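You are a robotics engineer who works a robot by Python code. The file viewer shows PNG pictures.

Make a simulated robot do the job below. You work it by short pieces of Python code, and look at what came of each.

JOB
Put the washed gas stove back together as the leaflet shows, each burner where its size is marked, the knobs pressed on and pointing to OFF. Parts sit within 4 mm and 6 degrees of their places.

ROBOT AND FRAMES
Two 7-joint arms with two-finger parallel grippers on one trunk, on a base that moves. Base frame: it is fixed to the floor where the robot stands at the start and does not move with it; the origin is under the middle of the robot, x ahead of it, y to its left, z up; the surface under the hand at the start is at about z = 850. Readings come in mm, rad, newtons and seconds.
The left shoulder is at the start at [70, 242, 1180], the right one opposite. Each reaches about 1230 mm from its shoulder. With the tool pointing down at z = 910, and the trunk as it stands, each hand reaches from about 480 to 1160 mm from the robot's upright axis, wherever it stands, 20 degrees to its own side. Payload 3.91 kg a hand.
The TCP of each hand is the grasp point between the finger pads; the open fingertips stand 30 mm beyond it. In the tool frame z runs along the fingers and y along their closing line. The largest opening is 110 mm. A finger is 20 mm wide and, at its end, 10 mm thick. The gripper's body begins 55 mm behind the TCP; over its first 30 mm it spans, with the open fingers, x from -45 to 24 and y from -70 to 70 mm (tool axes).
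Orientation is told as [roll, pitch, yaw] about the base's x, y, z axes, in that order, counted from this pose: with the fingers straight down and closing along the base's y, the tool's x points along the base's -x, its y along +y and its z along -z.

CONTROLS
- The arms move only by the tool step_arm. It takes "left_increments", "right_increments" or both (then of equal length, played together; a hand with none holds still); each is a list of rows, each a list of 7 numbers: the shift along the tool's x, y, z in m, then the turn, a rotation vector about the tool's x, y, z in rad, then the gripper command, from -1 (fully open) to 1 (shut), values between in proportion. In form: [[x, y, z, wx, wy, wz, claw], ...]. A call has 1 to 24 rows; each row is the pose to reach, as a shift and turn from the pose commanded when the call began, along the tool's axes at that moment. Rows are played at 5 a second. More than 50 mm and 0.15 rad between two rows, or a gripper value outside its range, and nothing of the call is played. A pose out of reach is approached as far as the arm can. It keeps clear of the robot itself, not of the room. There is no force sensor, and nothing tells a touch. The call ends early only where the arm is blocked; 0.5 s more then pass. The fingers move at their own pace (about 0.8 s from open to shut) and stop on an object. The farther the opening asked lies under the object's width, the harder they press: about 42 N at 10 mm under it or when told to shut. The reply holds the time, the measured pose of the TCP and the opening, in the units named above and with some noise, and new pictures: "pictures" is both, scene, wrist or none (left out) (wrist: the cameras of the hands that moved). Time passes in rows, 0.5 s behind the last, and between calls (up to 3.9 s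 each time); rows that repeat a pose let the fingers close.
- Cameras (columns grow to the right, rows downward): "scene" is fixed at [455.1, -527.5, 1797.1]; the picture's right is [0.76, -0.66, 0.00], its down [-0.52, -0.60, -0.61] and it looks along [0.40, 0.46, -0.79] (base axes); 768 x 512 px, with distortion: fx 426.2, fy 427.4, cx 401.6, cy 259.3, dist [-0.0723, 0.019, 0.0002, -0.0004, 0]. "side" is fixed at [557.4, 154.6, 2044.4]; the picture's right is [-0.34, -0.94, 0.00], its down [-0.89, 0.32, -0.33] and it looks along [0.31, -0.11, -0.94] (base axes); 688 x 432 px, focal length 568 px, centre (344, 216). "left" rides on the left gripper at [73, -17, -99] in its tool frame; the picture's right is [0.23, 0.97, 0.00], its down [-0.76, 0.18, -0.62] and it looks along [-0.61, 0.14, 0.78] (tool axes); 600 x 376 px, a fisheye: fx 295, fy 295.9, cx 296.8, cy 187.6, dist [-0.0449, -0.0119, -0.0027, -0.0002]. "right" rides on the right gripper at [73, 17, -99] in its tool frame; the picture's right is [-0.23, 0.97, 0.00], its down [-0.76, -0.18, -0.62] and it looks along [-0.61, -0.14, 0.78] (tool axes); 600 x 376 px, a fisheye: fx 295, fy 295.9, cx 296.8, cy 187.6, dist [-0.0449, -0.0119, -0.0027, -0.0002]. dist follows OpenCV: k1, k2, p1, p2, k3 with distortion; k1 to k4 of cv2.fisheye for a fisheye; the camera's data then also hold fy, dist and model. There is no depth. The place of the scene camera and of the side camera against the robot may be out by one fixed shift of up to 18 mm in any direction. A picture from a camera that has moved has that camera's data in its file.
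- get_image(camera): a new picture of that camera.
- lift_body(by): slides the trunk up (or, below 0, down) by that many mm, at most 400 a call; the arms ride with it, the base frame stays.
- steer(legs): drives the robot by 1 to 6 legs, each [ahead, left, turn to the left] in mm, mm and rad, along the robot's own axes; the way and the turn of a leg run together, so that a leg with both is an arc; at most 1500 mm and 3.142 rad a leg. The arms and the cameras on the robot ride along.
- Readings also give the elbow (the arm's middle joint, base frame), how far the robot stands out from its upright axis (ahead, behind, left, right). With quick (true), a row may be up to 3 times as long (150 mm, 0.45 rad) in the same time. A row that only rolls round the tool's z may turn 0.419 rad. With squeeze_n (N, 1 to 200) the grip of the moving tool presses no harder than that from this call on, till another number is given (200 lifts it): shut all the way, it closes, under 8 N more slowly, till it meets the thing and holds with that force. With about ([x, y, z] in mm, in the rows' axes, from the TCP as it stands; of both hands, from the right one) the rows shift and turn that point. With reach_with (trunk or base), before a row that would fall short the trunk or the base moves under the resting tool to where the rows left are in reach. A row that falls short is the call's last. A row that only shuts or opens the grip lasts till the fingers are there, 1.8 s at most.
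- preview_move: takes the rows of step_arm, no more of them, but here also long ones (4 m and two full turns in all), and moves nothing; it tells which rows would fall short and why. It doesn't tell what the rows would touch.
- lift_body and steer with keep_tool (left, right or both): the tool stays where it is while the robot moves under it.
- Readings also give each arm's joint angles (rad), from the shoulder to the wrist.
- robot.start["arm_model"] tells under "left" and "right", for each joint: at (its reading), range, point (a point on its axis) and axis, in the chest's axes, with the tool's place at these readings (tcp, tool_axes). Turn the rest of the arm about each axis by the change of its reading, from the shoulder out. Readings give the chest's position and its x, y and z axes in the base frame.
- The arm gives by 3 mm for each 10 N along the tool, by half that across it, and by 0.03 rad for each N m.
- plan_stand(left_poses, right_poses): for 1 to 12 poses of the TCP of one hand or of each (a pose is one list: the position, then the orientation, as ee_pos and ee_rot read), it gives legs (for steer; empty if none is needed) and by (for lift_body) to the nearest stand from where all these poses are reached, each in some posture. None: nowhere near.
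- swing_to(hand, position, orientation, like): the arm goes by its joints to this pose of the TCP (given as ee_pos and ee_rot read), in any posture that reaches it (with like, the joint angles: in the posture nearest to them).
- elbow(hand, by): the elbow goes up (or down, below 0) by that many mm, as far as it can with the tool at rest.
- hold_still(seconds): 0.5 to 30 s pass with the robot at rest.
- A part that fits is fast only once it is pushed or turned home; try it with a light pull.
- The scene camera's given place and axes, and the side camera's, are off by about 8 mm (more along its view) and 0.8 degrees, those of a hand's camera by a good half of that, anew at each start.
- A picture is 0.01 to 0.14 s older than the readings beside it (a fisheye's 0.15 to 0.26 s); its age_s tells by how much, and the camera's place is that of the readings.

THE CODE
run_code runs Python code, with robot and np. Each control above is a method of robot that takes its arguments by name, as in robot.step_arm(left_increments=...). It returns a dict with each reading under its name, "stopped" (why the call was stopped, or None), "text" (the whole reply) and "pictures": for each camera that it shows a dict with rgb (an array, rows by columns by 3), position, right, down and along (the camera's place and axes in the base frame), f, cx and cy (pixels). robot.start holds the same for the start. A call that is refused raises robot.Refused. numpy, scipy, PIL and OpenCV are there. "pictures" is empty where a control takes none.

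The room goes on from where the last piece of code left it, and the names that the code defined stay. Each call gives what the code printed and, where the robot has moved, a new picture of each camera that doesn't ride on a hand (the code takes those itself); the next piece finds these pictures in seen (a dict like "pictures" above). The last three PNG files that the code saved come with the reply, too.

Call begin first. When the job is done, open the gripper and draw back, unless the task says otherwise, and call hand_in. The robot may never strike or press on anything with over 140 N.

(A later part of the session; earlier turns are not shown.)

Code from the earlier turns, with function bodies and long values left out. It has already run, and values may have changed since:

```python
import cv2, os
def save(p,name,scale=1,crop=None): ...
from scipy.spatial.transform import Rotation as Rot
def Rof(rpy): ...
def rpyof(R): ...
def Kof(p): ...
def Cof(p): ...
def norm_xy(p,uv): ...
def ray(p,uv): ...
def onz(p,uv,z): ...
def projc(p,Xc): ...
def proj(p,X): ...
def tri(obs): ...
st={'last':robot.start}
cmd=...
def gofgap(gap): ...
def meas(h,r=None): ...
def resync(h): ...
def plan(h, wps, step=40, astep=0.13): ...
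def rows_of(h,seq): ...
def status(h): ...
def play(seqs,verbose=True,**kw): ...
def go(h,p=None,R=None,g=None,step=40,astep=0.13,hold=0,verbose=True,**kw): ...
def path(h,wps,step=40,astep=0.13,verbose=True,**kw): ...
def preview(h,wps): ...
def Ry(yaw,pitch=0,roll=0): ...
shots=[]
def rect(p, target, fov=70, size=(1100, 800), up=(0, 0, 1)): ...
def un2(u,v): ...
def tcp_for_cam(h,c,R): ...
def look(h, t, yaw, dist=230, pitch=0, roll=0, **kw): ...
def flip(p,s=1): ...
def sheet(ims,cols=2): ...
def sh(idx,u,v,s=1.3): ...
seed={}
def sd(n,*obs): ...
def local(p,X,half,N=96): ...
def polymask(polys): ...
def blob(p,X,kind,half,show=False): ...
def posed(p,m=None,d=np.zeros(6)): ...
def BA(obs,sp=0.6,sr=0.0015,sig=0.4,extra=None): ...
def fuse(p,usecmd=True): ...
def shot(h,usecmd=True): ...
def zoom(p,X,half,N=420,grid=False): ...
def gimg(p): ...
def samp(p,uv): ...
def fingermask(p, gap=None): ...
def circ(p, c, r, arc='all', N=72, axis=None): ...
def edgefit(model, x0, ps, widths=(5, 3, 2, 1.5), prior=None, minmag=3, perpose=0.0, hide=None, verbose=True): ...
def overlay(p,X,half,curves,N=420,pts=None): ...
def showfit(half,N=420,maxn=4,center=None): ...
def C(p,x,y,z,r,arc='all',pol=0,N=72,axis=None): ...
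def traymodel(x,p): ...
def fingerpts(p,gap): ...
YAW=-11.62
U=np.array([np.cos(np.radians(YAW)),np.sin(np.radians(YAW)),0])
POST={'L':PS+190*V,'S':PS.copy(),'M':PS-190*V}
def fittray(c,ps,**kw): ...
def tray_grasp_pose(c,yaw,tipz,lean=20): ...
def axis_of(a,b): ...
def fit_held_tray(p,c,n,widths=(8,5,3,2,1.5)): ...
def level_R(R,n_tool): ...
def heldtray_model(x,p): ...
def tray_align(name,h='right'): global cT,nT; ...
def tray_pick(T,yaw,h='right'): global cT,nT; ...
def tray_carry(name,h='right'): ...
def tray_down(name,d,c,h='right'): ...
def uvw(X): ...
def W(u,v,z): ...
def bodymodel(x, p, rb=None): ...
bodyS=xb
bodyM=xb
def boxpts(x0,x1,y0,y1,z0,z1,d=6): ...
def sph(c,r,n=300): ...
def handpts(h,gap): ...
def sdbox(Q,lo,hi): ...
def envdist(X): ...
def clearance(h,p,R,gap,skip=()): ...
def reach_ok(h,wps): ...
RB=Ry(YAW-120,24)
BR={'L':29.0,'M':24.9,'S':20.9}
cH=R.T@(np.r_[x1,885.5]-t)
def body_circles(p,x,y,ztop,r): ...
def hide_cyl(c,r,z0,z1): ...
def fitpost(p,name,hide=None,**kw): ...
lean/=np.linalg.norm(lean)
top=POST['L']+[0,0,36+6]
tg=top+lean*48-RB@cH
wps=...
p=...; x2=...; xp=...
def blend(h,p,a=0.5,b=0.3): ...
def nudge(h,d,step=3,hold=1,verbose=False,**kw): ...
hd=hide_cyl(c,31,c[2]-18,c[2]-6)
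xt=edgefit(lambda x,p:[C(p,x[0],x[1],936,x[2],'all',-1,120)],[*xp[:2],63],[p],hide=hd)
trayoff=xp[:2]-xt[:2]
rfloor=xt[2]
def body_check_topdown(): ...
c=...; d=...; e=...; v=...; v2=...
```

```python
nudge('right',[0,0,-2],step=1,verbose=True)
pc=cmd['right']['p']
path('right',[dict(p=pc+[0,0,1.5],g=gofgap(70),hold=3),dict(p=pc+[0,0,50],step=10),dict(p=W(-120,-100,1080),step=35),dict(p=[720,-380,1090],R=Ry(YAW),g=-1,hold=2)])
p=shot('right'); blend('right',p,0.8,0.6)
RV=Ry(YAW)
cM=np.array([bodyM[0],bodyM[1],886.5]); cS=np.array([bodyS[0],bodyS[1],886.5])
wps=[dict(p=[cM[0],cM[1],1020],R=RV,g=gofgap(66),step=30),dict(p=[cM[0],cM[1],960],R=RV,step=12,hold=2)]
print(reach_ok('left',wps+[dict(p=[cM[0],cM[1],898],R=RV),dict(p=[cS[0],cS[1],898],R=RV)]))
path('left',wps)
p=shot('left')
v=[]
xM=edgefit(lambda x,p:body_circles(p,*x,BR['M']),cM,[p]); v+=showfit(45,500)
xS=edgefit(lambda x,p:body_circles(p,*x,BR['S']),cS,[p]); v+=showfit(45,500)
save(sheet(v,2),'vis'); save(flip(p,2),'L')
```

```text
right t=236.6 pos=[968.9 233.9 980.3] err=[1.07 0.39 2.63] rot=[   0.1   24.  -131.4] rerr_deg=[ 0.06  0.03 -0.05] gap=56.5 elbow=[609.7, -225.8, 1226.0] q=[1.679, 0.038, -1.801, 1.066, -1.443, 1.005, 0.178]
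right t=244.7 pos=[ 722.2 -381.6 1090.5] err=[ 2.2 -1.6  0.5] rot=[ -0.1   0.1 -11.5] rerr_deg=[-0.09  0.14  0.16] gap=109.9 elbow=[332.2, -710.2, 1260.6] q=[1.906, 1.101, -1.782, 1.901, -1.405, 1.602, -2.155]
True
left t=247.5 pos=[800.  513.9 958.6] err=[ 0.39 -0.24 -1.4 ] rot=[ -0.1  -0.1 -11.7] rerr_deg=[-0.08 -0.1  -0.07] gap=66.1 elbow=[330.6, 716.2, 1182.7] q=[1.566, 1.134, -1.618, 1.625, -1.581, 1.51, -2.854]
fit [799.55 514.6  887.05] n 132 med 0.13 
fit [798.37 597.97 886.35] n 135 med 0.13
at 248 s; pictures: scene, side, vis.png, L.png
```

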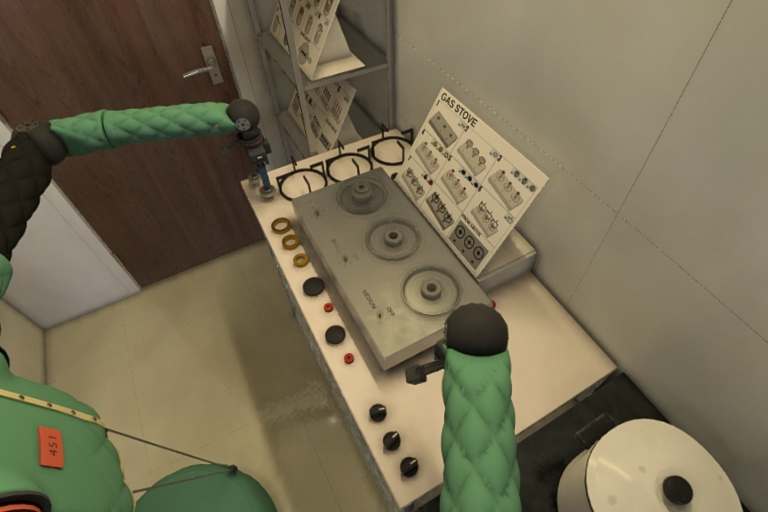

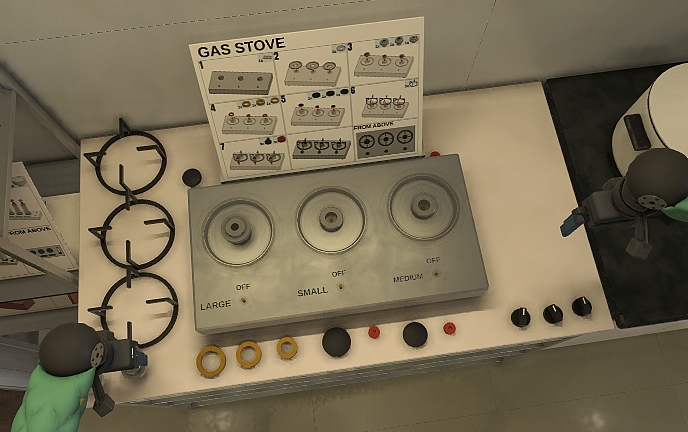

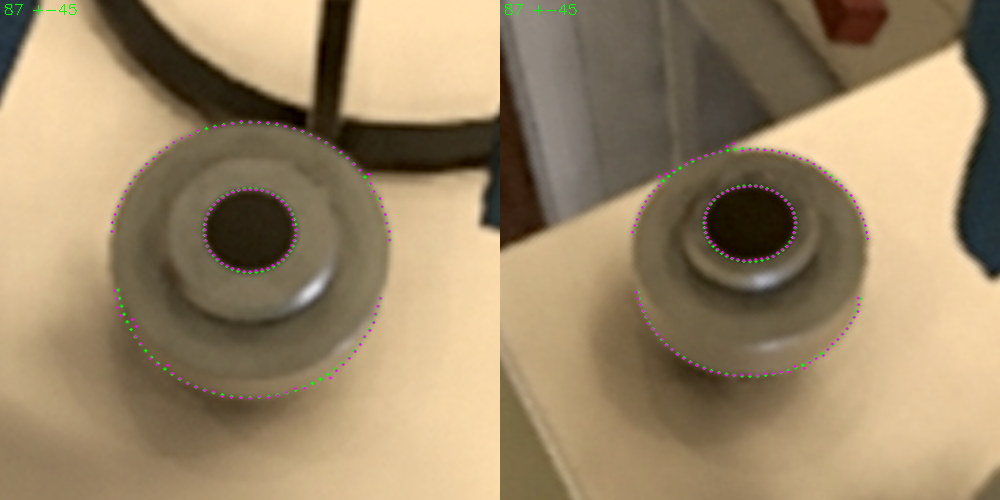

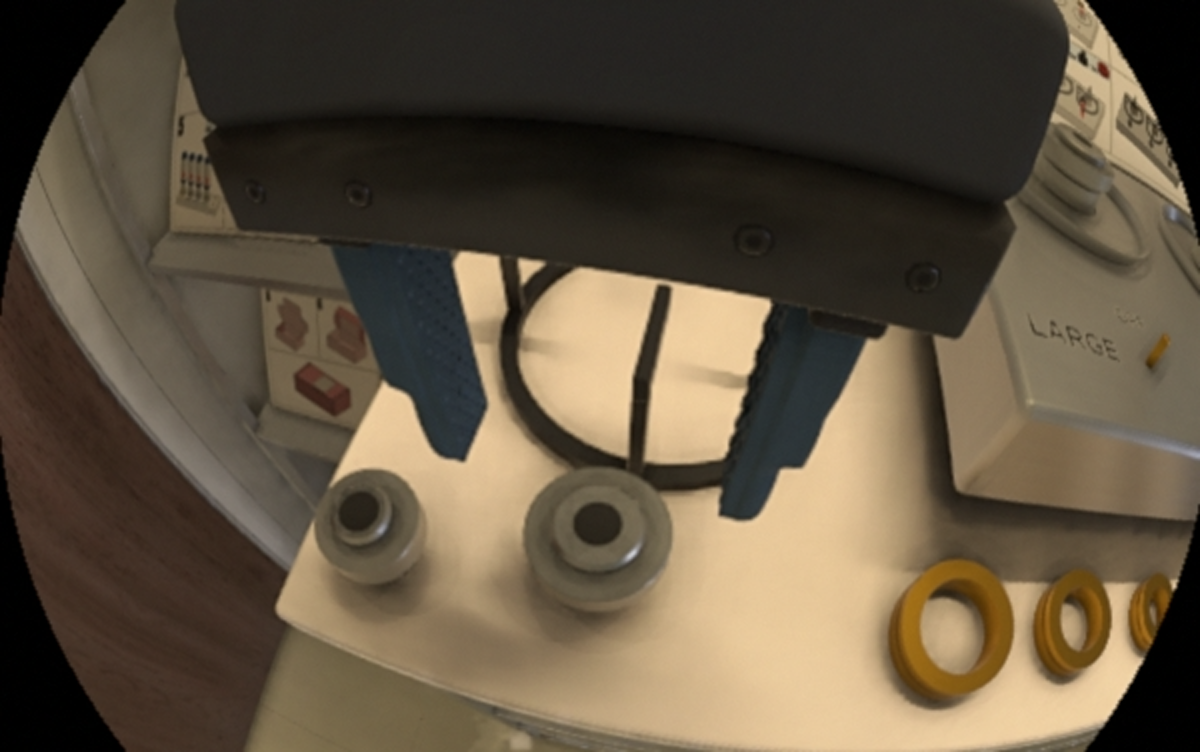

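```python
held={}
def merr(p): return (p['m'][0]+p['pic'][0])/2-p['cmd'][0]
def pick(h,c,tipz,width,circles,R,open_extra=14,squeeze=200,lift=30):
    # c: reference point of the part (x,y,zref); circles(p,x,y,z)
    path(h,[dict(p=[c[0],c[1],tipz+30],R=R,g=gofgap(width+open_extra),step=8,hold=1),dict(g=gofgap(width+5),hold=1)],verbose=False)
    path(h,[dict(g=gofgap(width+1),hold=1),dict(g=1,hold=3)],squeeze_n=squeeze)
    p1=shot(h); x1=edgefit(lambda x,p:circles(p,x[0],x[1],c[2]),c[:2],[p1]); v=showfit(max(width*0.8,22),500)
    t,Rr=p1['tcp']; cH=Rr.T@(np.r_[x1,c[2]]-t); print('in hand',cH,'err',merr(p1))
    nudge(h,[0,0,lift],step=8,hold=2,verbose=True)
    p2=shot(h); t,Rr=p2['tcp']; c2=t+Rr@cH
    x2=edgefit(lambda x,p:circles(p,x[0],x[1],c2[2]),c2[:2],[p2]); v+=showfit(max(width*0.8,22),500); print('slip',x2-c2[:2])
    held[h]=dict(c=Rr.T@(np.r_[x2,c2[2]]-t),circles=circles,width=width)
    return v
def heldpos(h,p):
    t,R=p['tcp']; c=t+R@held[h]['c']
    x=edgefit(lambda x,p:held[h]['circles'](p,x[0],x[1],c[2]),c[:2],[p],widths=(3,2,1.5)); print('held drift',x-c[:2])
    return np.r_[x,c[2]]
def carry(h,ref,R=None,zsafe=1045,via=()):
    # bring the held part's reference point to ref
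    R=cmd[h]['R'] if R is None else R; tg=np.array(ref,float)-R@held[h]['c']; p0=cmd[h]['p']
    wps=[dict(p=[p0[0],p0[1],zsafe],R=cmd[h]['R'],step=25)]+[dict(p=[q[0],q[1],zsafe],R=R,step=30) for q in via]+[dict(p=[tg[0],tg[1],max(zsafe,tg[2])],R=R,step=30),dict(p=tg,R=R,step=10,hold=2)]
    assert reach_ok(h,wps)
    path(h,wps)
blend('left',p,0.6,0.4)
v=pick('left',np.array([xM[0],xM[1],886.5]),869.5,50,lambda p,x,y,z:body_circles(p,x,y,z,BR['M']),RV)
assert 46<st['last']['left_finger_gap']<51
carry('left',POST['M']+[0,0,42]+U*30,RV)
p=shot('left'); c=heldpos('left',p); xp=fitpost(p,'M',hide_cyl(c,26,c[2]-18,c[2]-6)); v+=showfit(45,500); print(c,xp)
save(sheet(v,3),'vis'); save(flip(p,2),'L')
```

```text
left t=251.9 pos=[799.4 515.3 901. ] err=[-0.15  0.7   1.5 ] rot=[ -0.1  -0.1 -11.6] rerr_deg=[-0.07 -0.04 -0.01] gap=48.4 elbow=[337.5, 712.2, 1165.9] q=[1.492, 1.124, -1.628, 1.609, -1.613, 1.436, -2.855]
fit [799.36 515.51] n 117 med 0.25 
in hand [ 0.07  0.34 14.27] err [-0.29  0.87  1.9 ]
left t=253.2 pos=[799.5 515.5 930.4] err=[-0.05  0.9   0.9 ] rot=[  0.   -0.1 -11.7] rerr_deg=[-0.01 -0.06 -0.13] gap=48.4 elbow=[333.1, 714.6, 1168.5] q=[1.518, 1.131, -1.609, 1.62, -1.602, 1.478, -2.855]
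fit [799.36 515.57] n 112 med 0.13 
slip [0.03 0.03]
left t=261.3 pos=[ 927.9 -140.4 1009.7] err=[ 1.71 -0.77 -0.57] rot=[  0.1   0.1 -11.7] rerr_deg=[ 0.12  0.03 -0.13] gap=48.4 elbow=[609.7, 259.8, 1205.4] q=[1.602, 0.106, -1.578, 1.103, -1.55, 1.573, -2.347]
fit [ 926.77 -139.55] n 114 med 0.25 
held drift [-0.01 -0.  ]
fit [ 897.43 -131.34] n 39 med 0.13 
[ 926.77 -139.55  995.41] [ 897.43 -131.34  954.  ]
at 261 s; pictures: scene, side, vis.png, L.png
```

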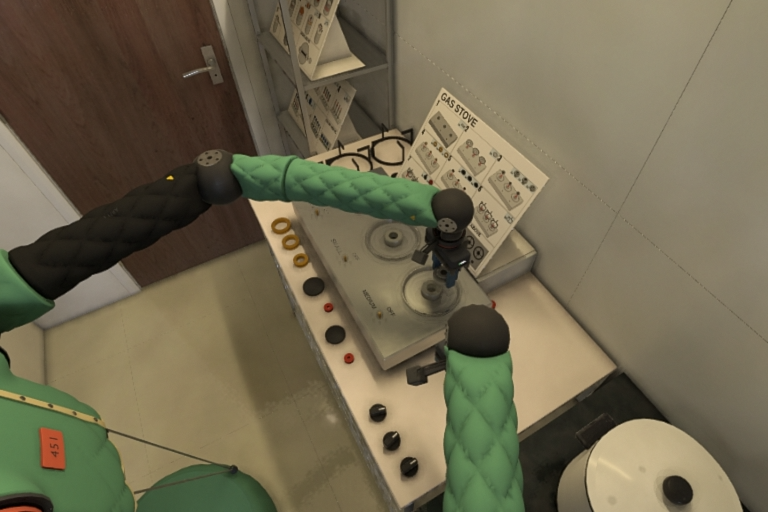

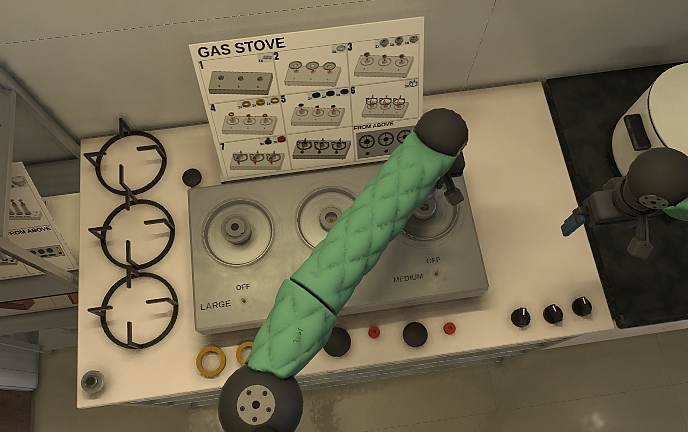

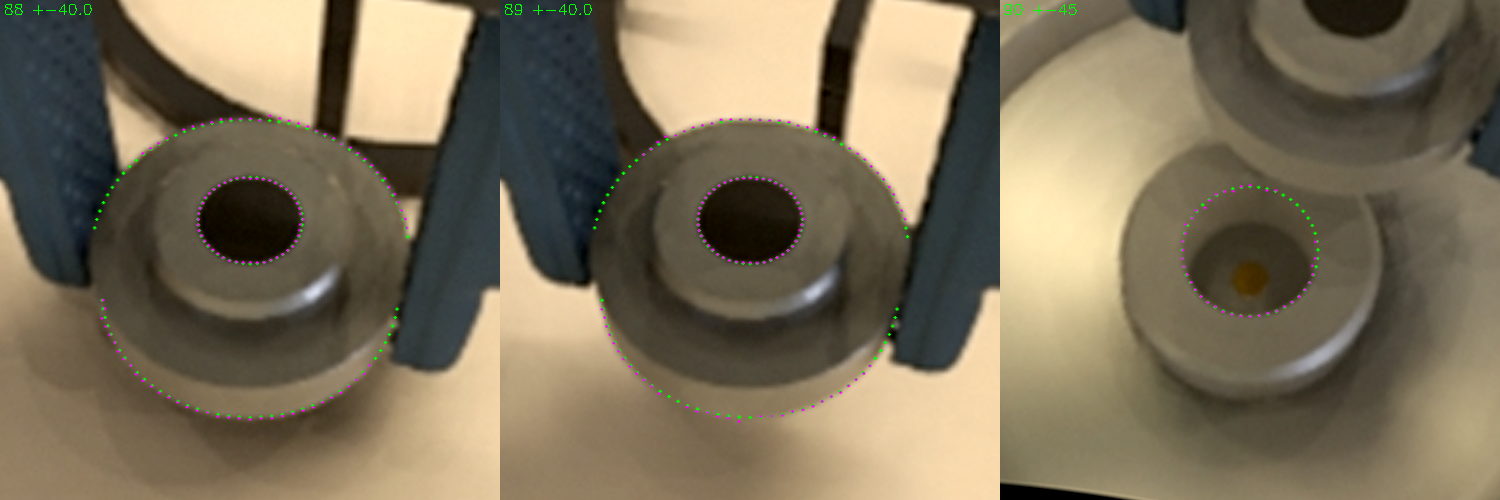

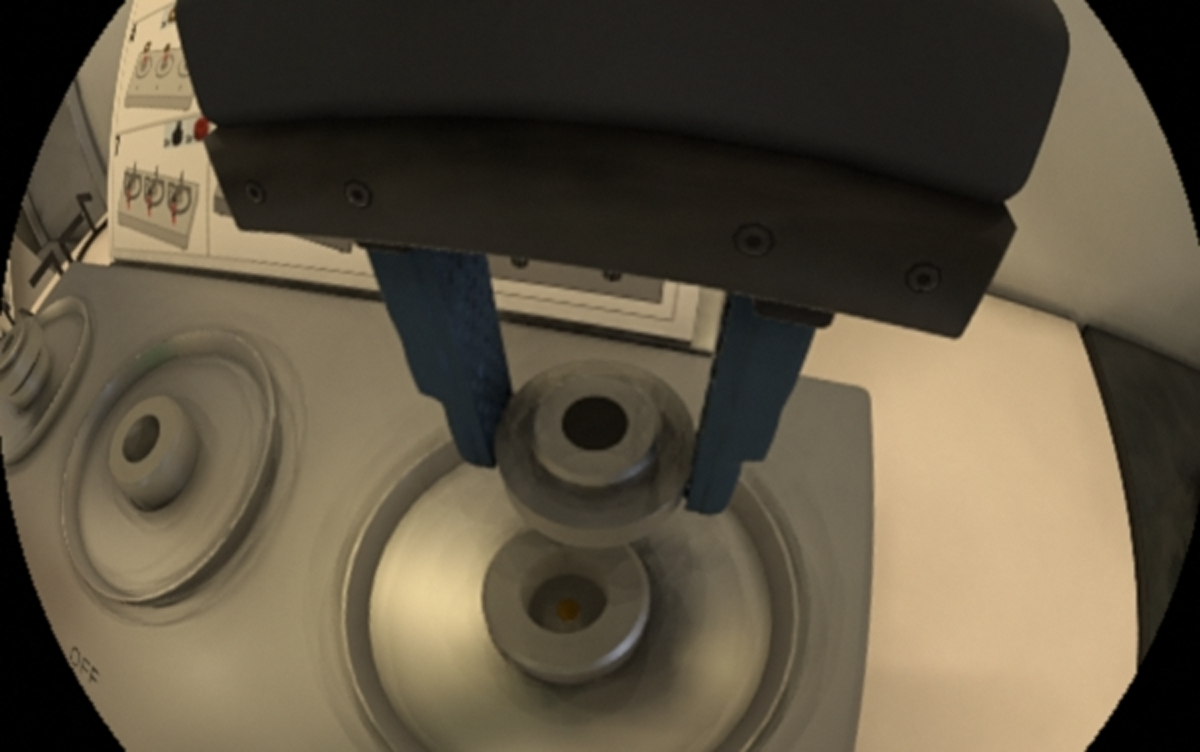

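```python
def fitfloor(p,c0,hide,r0=64.0,verbose=False):
    return edgefit(lambda x,p:[C(p,x[0],x[1],936,x[2],'all',-1,120)],[c0[0],c0[1],r0],[p],hide=hide,prior=[20,20,0.5],verbose=verbose)
def centre_via_tray(h,p,c,xp,rh,zlo,zhi):
    # c: held reference point, xp: target centre, both from picture p; rh,zlo,zhi: extent of the held part about c
    xt=fitfloor(p,xp,hide_cyl(c,rh,c[2]+zlo,c[2]+zhi),verbose=True); v=showfit(85,500); o=xp[:2]-xt[:2]; print('target - tray',o)
    nudge(h,[xp[0]-c[0],xp[1]-c[1],0],step=8,hold=2)
    def check():
        p=shot(h); c=heldpos(h,p); x2=fitfloor(p,c[:2]-o,hide_cyl(c,rh,c[2]+zlo,c[2]+zhi),xt[2],True)
        d=np.r_[x2[:2]+o-c[:2],0]; print('ref z',round(c[2],1),'d',d,'err',merr(p)); return d,c,p
    return check,v
blend('left',p,0.7,0.4)
check,v=centre_via_tray('left',p,c,xp,27,-18,-6)
d,c,p=check(); v+=showfit(85,500)
def insert_body(h,check,d,c):
    v=[]
    nudge(h,d*0.6+[0,0,-1.5],hold=0)
    nudge(h,[0,0,984-c[2]+1.5],step=2)
    d,c,p=check(); v.append(zoom(p,c-[0,0,20],45,500))
    assert merr(p)[2]<2.5,'jam'
    nudge(h,[0,0,970.3-c[2]],step=2); d,c,p=check(); v.append(zoom(p,c-[0,0,20],45,500))
    return v,c
v2,c=insert_body('left',check,d,c); save(sheet(v+v2,2),'vis')
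```

```text
fit [ 897.71 -130.61   63.8 ] n 59 med 0.12 
target - tray [-0.29 -0.73]
fit [ 896.07 -131.5 ] n 105 med 0.2 
held drift [-0.11  0.03]
fit [ 896.08 -133.     63.76] n 57 med 0.22 
ref z 996.4 d [-0.28 -2.23  0.  ] err [-1.9  -0.28  1.49]
fit [ 896.97 -132.45] n 112 med 0.25 
held drift [-0.02  0.02]
fit [ 897.21 -131.66   63.79] n 58 med 0.16 
ref z 984.4 d [-0.05  0.07  0.  ] err [-0.5   0.33  2.14]
fit [ 896.93 -132.11] n 106 med 0.19 
held drift [-0.01  0.  ]
fit [ 896.3  -131.67   63.26] n 72 med 0.14 
ref z 971.9 d [-0.92 -0.29  0.  ] err [-0.56  0.9   4.48]
at 267 s; pictures: scene, side, vis.png
```

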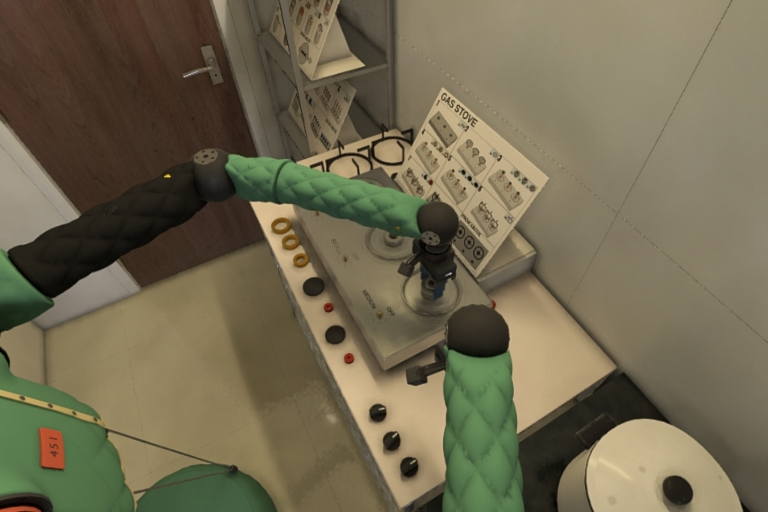

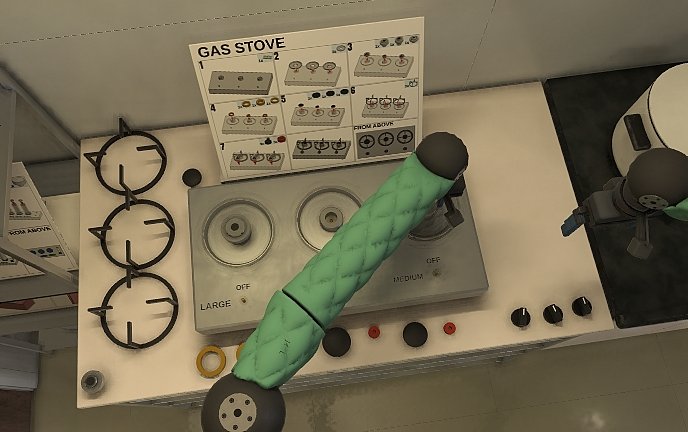

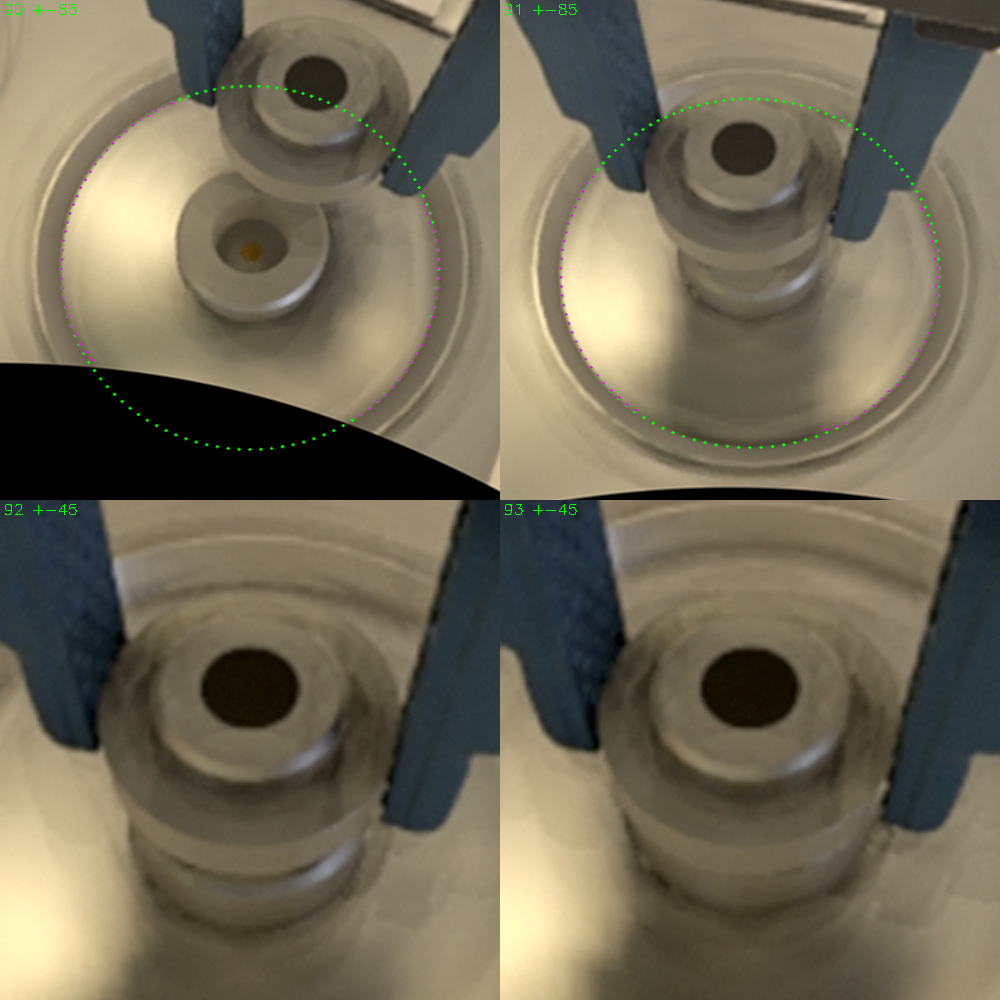

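```python
def release(h,extra=12,up=45,back=2):
    pc=cmd[h]['p']
    path(h,[dict(p=pc+[0,0,back],hold=0),dict(g=gofgap(held[h]['width']+extra),hold=3),dict(p=pc+[0,0,15],step=5),dict(p=pc+[0,0,up],step=15,hold=2)],verbose=False)
    p=shot(h); blend(h,p,0.6,0.3); return p
def hover(h,c,z,R,gap,zsafe=1045,via=()):
    p0=cmd[h]['p']
    wps=[dict(p=[p0[0],p0[1],max(zsafe,p0[2])],R=cmd[h]['R'],step=25)]+[dict(p=[q[0],q[1],zsafe],R=R,step=35) for q in via]+[dict(p=[c[0],c[1],max(zsafe,z)],R=R,step=35,g=gofgap(gap)),dict(p=[c[0],c[1],z],R=R,step=15,hold=2)]
    assert reach_ok(h,wps)
    path(h,wps); p=shot(h); blend(h,p,0.7,0.4); return p
p=release('left'); BODY={}
BODY['M']=edgefit(lambda x,p:body_circles(p,*x,BR['M']),[*POST['M'][:2],972],[p]); v=showfit(45,500)
RS=Ry(YAW+5)
p=hover('left',cS,950,RS,56)
xS=edgefit(lambda x,p:body_circles(p,x[0],x[1],886.5,BR['S']),cS[:2],[p],widths=(8,5,3,1.5)); v+=showfit(45,500)
assert np.linalg.norm(xS-cS[:2])<3
v+=pick('left',np.array([xS[0],xS[1],886.5]),870,42,lambda p,x,y,z:body_circles(p,x,y,z,BR['S']),RS)
assert 38<st['last']['left_finger_gap']<43
carry('left',POST['S']+[0,0,42]+U*28,RV)
p=shot('left'); c=heldpos('left',p); xp=fitpost(p,'S',hide_cyl(c,22,c[2]-18,c[2]-6)); v+=showfit(45,500); print(c,xp)
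save(sheet(v,3),'vis')
```

```text
fit [ 896.37 -132.38  974.57] n 132 med 0.24 
left t=277.1 pos=[797.8 596.4 949.8] err=[-0.23 -0.81 -0.2 ] rot=[-0.1  0.2 -6.5] rerr_deg=[-0.03  0.23  0.15] gap=55.5 elbow=[304.9, 729.8, 1180.8] q=[1.559, 1.185, -1.625, 1.531, -1.574, 1.499, -2.909]
fit [798.09 598.39] n 131 med 0.12 
left t=281.1 pos=[797.5 596.7 901.1] err=[-0.59 -1.69  1.1 ] rot=[-0.3 -0.1 -6.5] rerr_deg=[-0.29 -0.02  0.09] gap=40.8 elbow=[308.2, 728.3, 1161.8] q=[1.496, 1.178, -1.632, 1.517, -1.593, 1.431, -2.913]
fit [797.76 597.68] n 115 med 0.13 
in hand [-0.11  0.42 14.57] err [-0.74 -1.61  1.6 ]
left t=282.4 pos=[797.9 598.5 929. ] err=[-0.19  0.11 -1.  ] rot=[-0.3 -0.1 -6.5] rerr_deg=[-0.29 -0.02  0.09] gap=40.8 elbow=[308.2, 728.5, 1169.9] q=[1.52, 1.187, -1.611, 1.527, -1.587, 1.475, -2.913]
fit [797.81 598.85] n 113 med 0.13 
slip [ 0.05 -0.  ]
left t=289.9 pos=[ 961.2   46.  1010.2] err=[-1.09 -0.88 -0.37] rot=[ -0.1  -0.2 -11.4] rerr_deg=[-0.15 -0.15  0.22] gap=40.8 elbow=[589.1, 397.8, 1202.7] q=[1.604, 0.36, -1.581, 1.204, -1.548, 1.571, -2.498]
fit [961.96  46.99] n 113 med 0.22 
held drift [0.07 0.02]
fit [935.58  55.16] n 48 med 0.13 
[961.96  46.99 996.53] [935.58  55.16 954.  ]
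at 290 s; pictures: scene, side, vis.png
```

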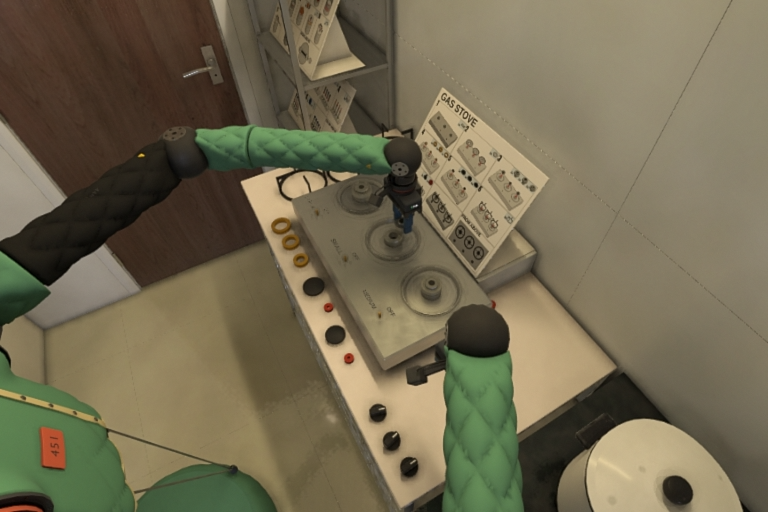

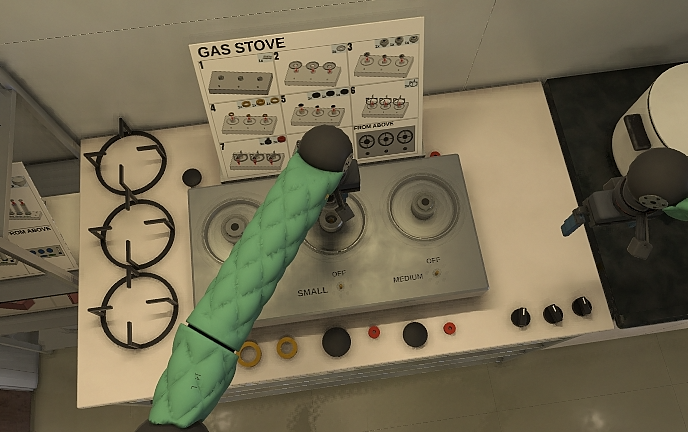

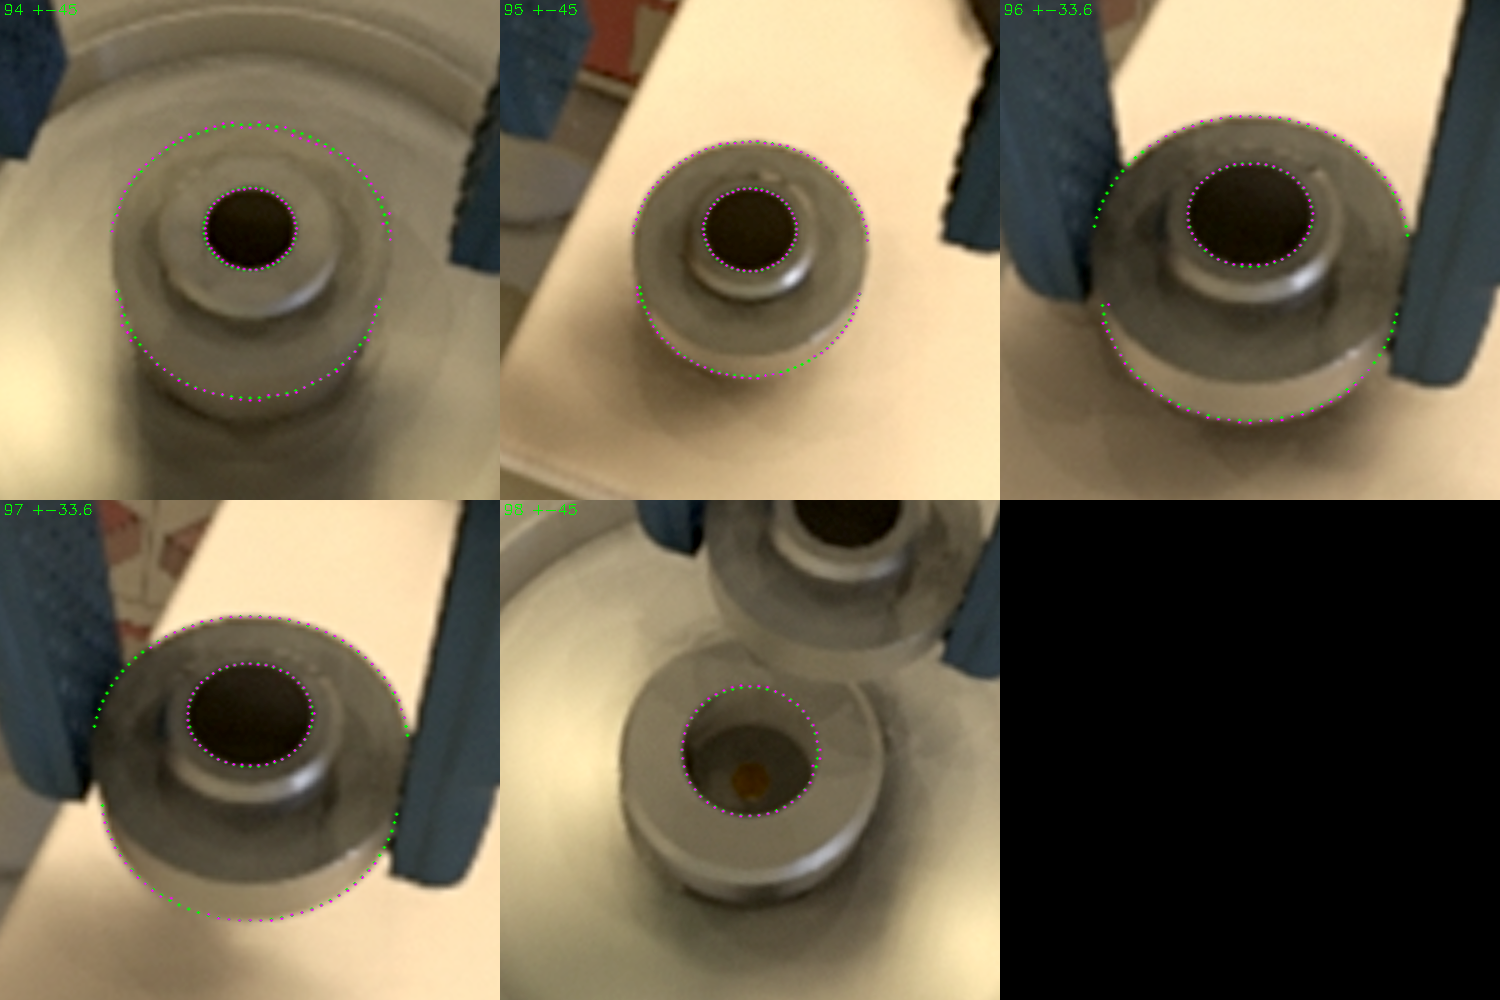

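```python
st['last']=robot.hold_still(seconds=1.0)
p=shot('left'); c=heldpos('left',p); xp=fitpost(p,'S',hide_cyl(c,22,c[2]-18,c[2]-6)); print(c,xp,merr(p))
blend('left',p,0.7,0.4)
check,v=centre_via_tray('left',p,c,xp,23,-18,-6)
d,c,p=check(); v+=showfit(85,500)
if np.linalg.norm(d)>0.8:
    nudge('left',d*0.8,hold=2); d,c,p=check()
v2,c=insert_body('left',check,d,c); save(sheet(v+v2,2),'vis')
```

```text
fit [961.9  46.9] n 112 med 0.2 
held drift [0.05 0.01]
fit [935.19  54.03] n 46 med 0.13 
[961.9   46.9  996.59] [935.19  54.03 954.  ] [-1.05 -0.51  0.89]
fit [934.08  54.39  64.15] n 62 med 0.13 
target - tray [ 1.11 -0.36]
fit [934.56  54.27] n 100 med 0.24 
held drift [-0.08  0.02]
fit [934.14  54.62  64.15] n 67 med 0.14 
ref z 997.1 d [ 0.68 -0.01  0.  ] err [-0.69  0.37  0.79]
fit [934.98  54.51] n 108 med 0.25 
held drift [-0.03 -0.01]
fit [933.7   54.48  64.02] n 77 med 0.12 
ref z 983.9 d [-0.17 -0.39  0.  ] err [-0.79  0.78  0.65]
fit [934.88  53.91] n 113 med 0.25 
held drift [-0.01 -0.01]
fit [933.04  53.61  63.62] n 79 med 0.14 
ref z 972.3 d [-0.73 -0.66  0.  ] err [-0.95 -0.11  3.67]
at 297 s; pictures: scene, side, vis.png
```

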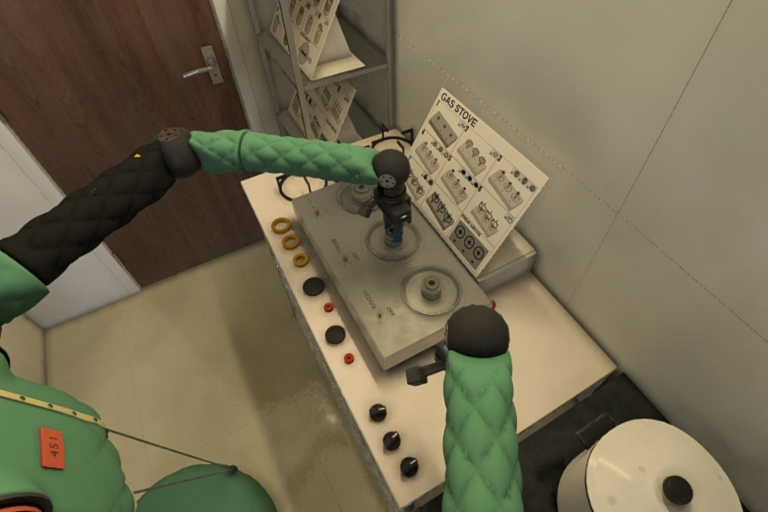

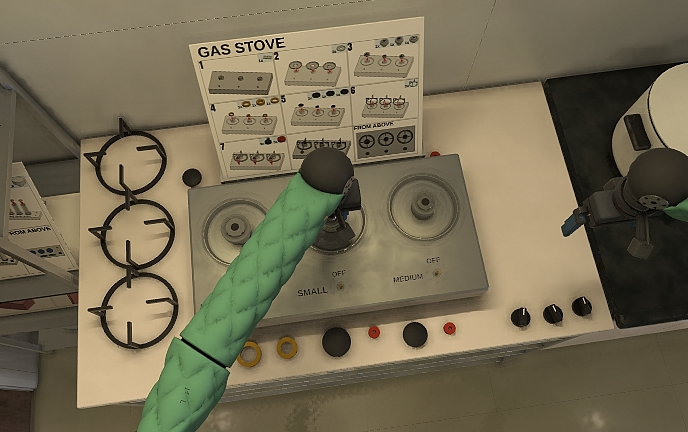

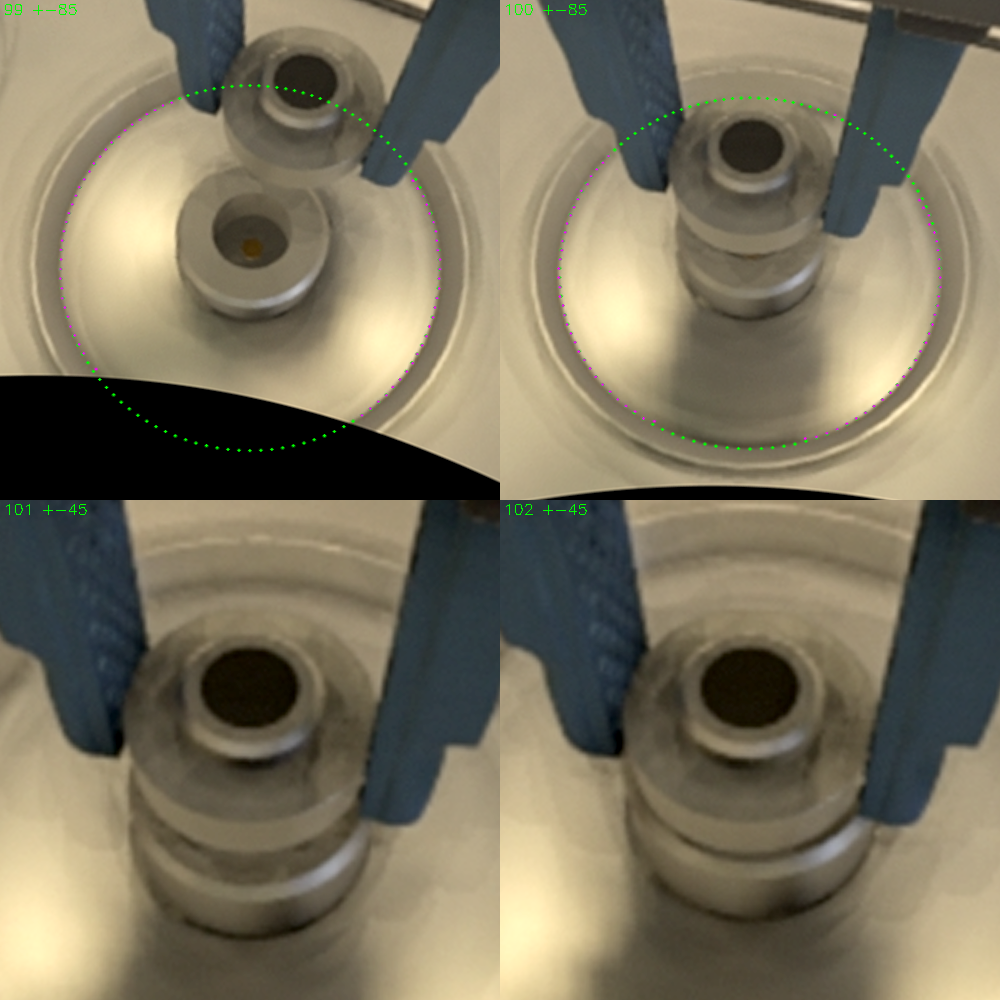

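```python
p=release('left')
BODY['S']=edgefit(lambda x,p:body_circles(p,*x,BR['S']),[*POST['S'][:2],972],[p]); v=showfit(45,400)
def ringmodel(x,p):
    # cx,cy,ztop,rout,rin,zbot
    return [C(p,x[0],x[1],x[2],x[3],(95,265),1,72),C(p,x[0],x[1],x[5],x[3],(-80,80),0,72),C(p,x[0],x[1],x[2],x[4],(-60,60),-1,72),C(p,x[0],x[1],x[5],x[4],(130,230),-1,72)]
RING={}
for n,ro,ri,ids in(('L',29,20,[10,11,9,42,87]),('M',25,16,[10,11,9,42]),('S',21,12,[10,9,42,35])):
    RING[n]=edgefit(ringmodel,[*seed['ring'+n][:2],862,ro,ri,850],[shots[i] for i in ids],perpose=0.5,widths=(3,2,1.5)); v+=showfit(40,400,3)
save(sheet(v[1:],3),'vis')
```

```text
fit [933.96  53.24 973.66] n 130 med 0.2 
fit [760.3  372.3  862.07  28.83  20.54 849.38] n 504 med 0.12 dp [[-0.2, -0.5, -0.1], [0.1, -0.0, -0.0], [-0.2, 0.1, 0.1], [0.2, 0.3, 0.2], [0.1, 0.0, -0.1]]
fit [747.74 297.17 861.79  24.8   16.56 849.18] n 397 med 0.13 dp [[-0.2, -0.4, -0.1], [0.2, 0.1, -0.0], [-0.3, 0.0, -0.0], [0.3, 0.3, 0.1]]
fit [733.81 220.55 862.41  20.77  12.55 850.01] n 404 med 0.12 dp [[-0.0, -0.5, 0.1], [-0.1, 0.3, 0.1], [0.3, 0.5, 0.0], [-0.2, -0.3, -0.3]]
at 300 s; pictures: scene, side, vis.png
```

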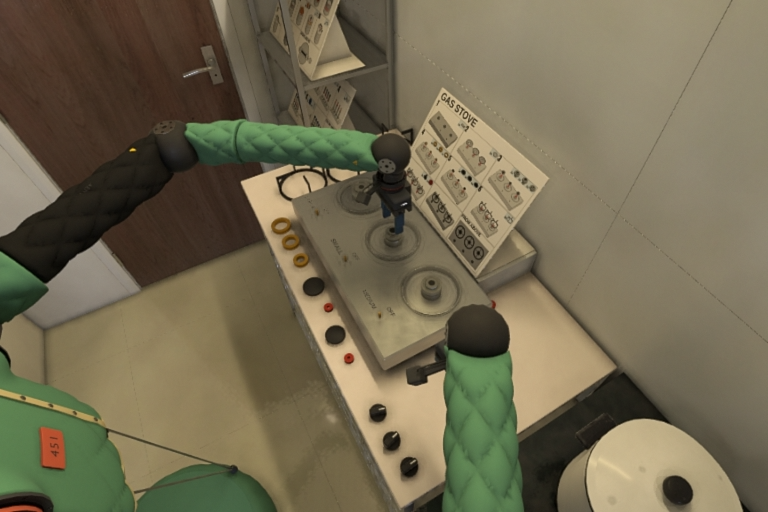

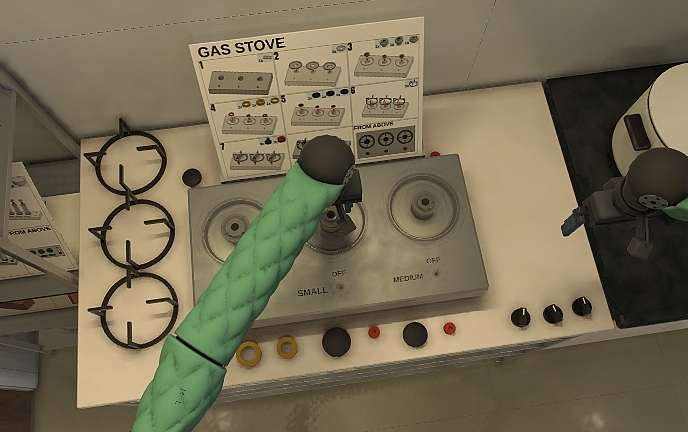

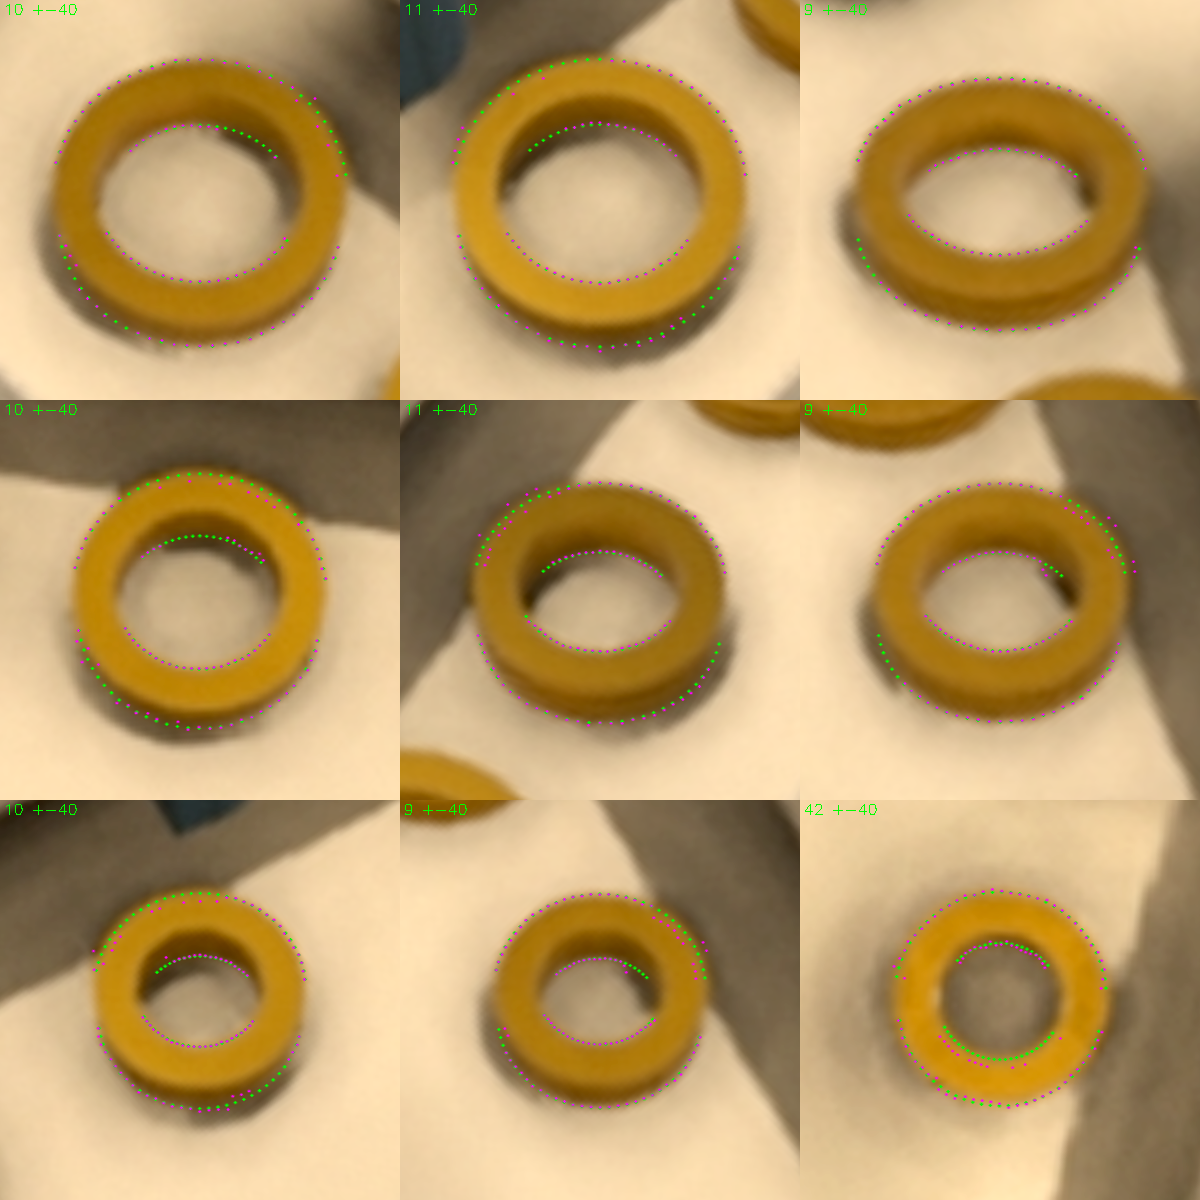

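```python
RO={'L':28.85,'M':24.85,'S':20.85}; RI={'L':20.55,'M':16.55,'S':12.55}
def ring_circles(n):
    def f(p,x,y,z): return [C(p,x,y,z,RO[n],(100,260),0,96),C(p,x,y,z-12.3,RO[n],(-75,75),0,96),C(p,x,y,z,RI[n],(-65,65),0,96),C(p,x,y,z-12.3,RI[n],(135,225),0,96)]
    return f
def pick(h,c,tipz,width,circles,R,open_extra=14,squeeze=200,lift=30):
    pg=np.array([c[0],c[1],tipz])-30*R[:,2]
    path(h,[dict(p=pg+[0,0,18],R=R,g=gofgap(width+open_extra),step=10),dict(p=pg,step=5,hold=1),dict(g=gofgap(width+5),hold=1)],verbose=False)
    path(h,[dict(g=gofgap(width+1),hold=1),dict(g=1,hold=3)],squeeze_n=squeeze)
    p1=shot(h); x1=edgefit(lambda x,p:circles(p,x[0],x[1],c[2]),c[:2],[p1]); v=showfit(max(width*0.8,22),500)
    t,Rr=p1['tcp']; cH=Rr.T@(np.r_[x1,c[2]]-t); print('in hand',cH,'err',merr(p1))
    nudge(h,[0,0,lift],step=8,hold=2,verbose=True)
    p2=shot(h); t,Rr=p2['tcp']; c2=t+Rr@cH
    x3=edgefit(lambda x,p:circles(p,*x),c2,[p2]); print('free fit - expected',x3-c2)
    x2=edgefit(lambda x,p:circles(p,x[0],x[1],c2[2]),c2[:2],[p2]); v+=showfit(max(width*0.8,22),500); print('slip',x2-c2[:2])
    held[h]=dict(c=Rr.T@(np.r_[x2,c2[2]]-t),circles=circles,width=width)
    return v
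def hover(h,c,tipz,R,gap,zsafe=1045,via=()):
    p0=cmd[h]['p']; pg=np.array([c[0],c[1],tipz])-30*R[:,2]
    wps=[dict(p=[p0[0],p0[1],max(zsafe,p0[2])],R=cmd[h]['R'],step=25)]+[dict(p=[q[0],q[1],zsafe],R=R,step=35) for q in via]+[dict(p=[pg[0],pg[1],max(zsafe,pg[2])],R=R,step=35,g=gofgap(gap)),dict(p=pg,R=R,step=15,hold=6)]
    assert reach_ok(h,wps)
    path(h,wps); p=shot(h); blend(h,p,0.7,0.4); return p
def carry(h,ref,R=None,zsafe=1045,via=()):
    R=cmd[h]['R'] if R is None else R; tg=np.array(ref,float)-R@held[h]['c']; p0=cmd[h]['p']
    wps=[dict(p=[p0[0],p0[1],zsafe],R=cmd[h]['R'],step=25)]+[dict(p=[q[0],q[1],zsafe],R=R,step=30) for q in via]+[dict(p=[tg[0],tg[1],max(zsafe,tg[2])],R=R,step=30),dict(p=tg,R=R,step=8,hold=7)]
    assert reach_ok(h,wps)
    path(h,wps)
print('stove front corners',uvw(tri([sh(10,1080,722),sh(37,307,205),sh(41,81,1268)])[0]),uvw(tri([sh(31,84,305),sh(19,137,302),sh(33,582,854)])[0]))
RR=Ry(YAW,-7)
def ring_fetch(n,h='left'):
    c=np.array([*RING[n][:2],862.1])
    print(clearance(h,np.array([c[0],c[1],852.3])-30*RR[:,2],RR,2*RO[n]+10,skip=[('finger','table')]))
    p=hover(h,c,895,RR,2*RO[n]+10)
    x=edgefit(lambda x,p:ring_circles(n)(p,x[0],x[1],862.1),c[:2],[p],widths=(6,3,2,1.5)); v=showfit(45,500)
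    assert np.linalg.norm(x-c[:2])<3.5
    v+=pick(h,np.r_[x,862.1],852.3,2*RO[n],ring_circles(n),RR,open_extra=10)
    assert 2*RO[n]-4<st['last'][h+'_finger_gap']<2*RO[n]+1
    return v
v=ring_fetch('L'); save(sheet(v,3),'vis')
```

```text
stove front corners [-177.72  290.66  926.75] [-179.43 -287.24  930.81]
[(np.float64(13.9), ('body', 'stove')), (np.float64(35.6), ('finger', 'stove')), (np.float64(70.5), ('wrist', 'stove'))]
left t=306.2 pos=[758.7 373.6 925. ] err=[1.98 0.56 0.22] rot=[  0.3  -6.8 -11.9] rerr_deg=[ 0.33  0.18 -0.26] gap=67.5 elbow=[350.8, 706.2, 1166.4] q=[1.504, 1.093, -1.614, 1.881, -1.709, 1.379, -2.546]
fit [759.44 371.8 ] n 138 med 0.14 
left t=310.5 pos=[757.6 373.1 882.2] err=[1.75 0.57 0.12] rot=[ -0.1  -7.  -11.9] rerr_deg=[-0.11  0.03 -0.31] gap=56.6 elbow=[349.9, 705.3, 1150.6] q=[1.449, 1.086, -1.627, 1.869, -1.749, 1.325, -2.543]
fit [760.22 372.18] n 130 med 0.18 
in hand [-1.11  0.09 20.6 ] err [1.26 0.49 0.51]
left t=311.8 pos=[756.2 374.2 912.8] err=[0.35 1.67 0.72] rot=[  0.1  -6.9 -12. ] rerr_deg=[ 0.08  0.11 -0.41] gap=56.6 elbow=[350.0, 708.5, 1162.8] q=[1.484, 1.094, -1.618, 1.883, -1.723, 1.36, -2.543]
fit [760.06 372.76 891.88] n 130 med 0.25 
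free fit - expected [ 0.09 -0.06 -0.19]
fit [759.95 372.75] n 130 med 0.24 
slip [-0.02 -0.07]
at 312 s; pictures: scene, side, vis.png
```

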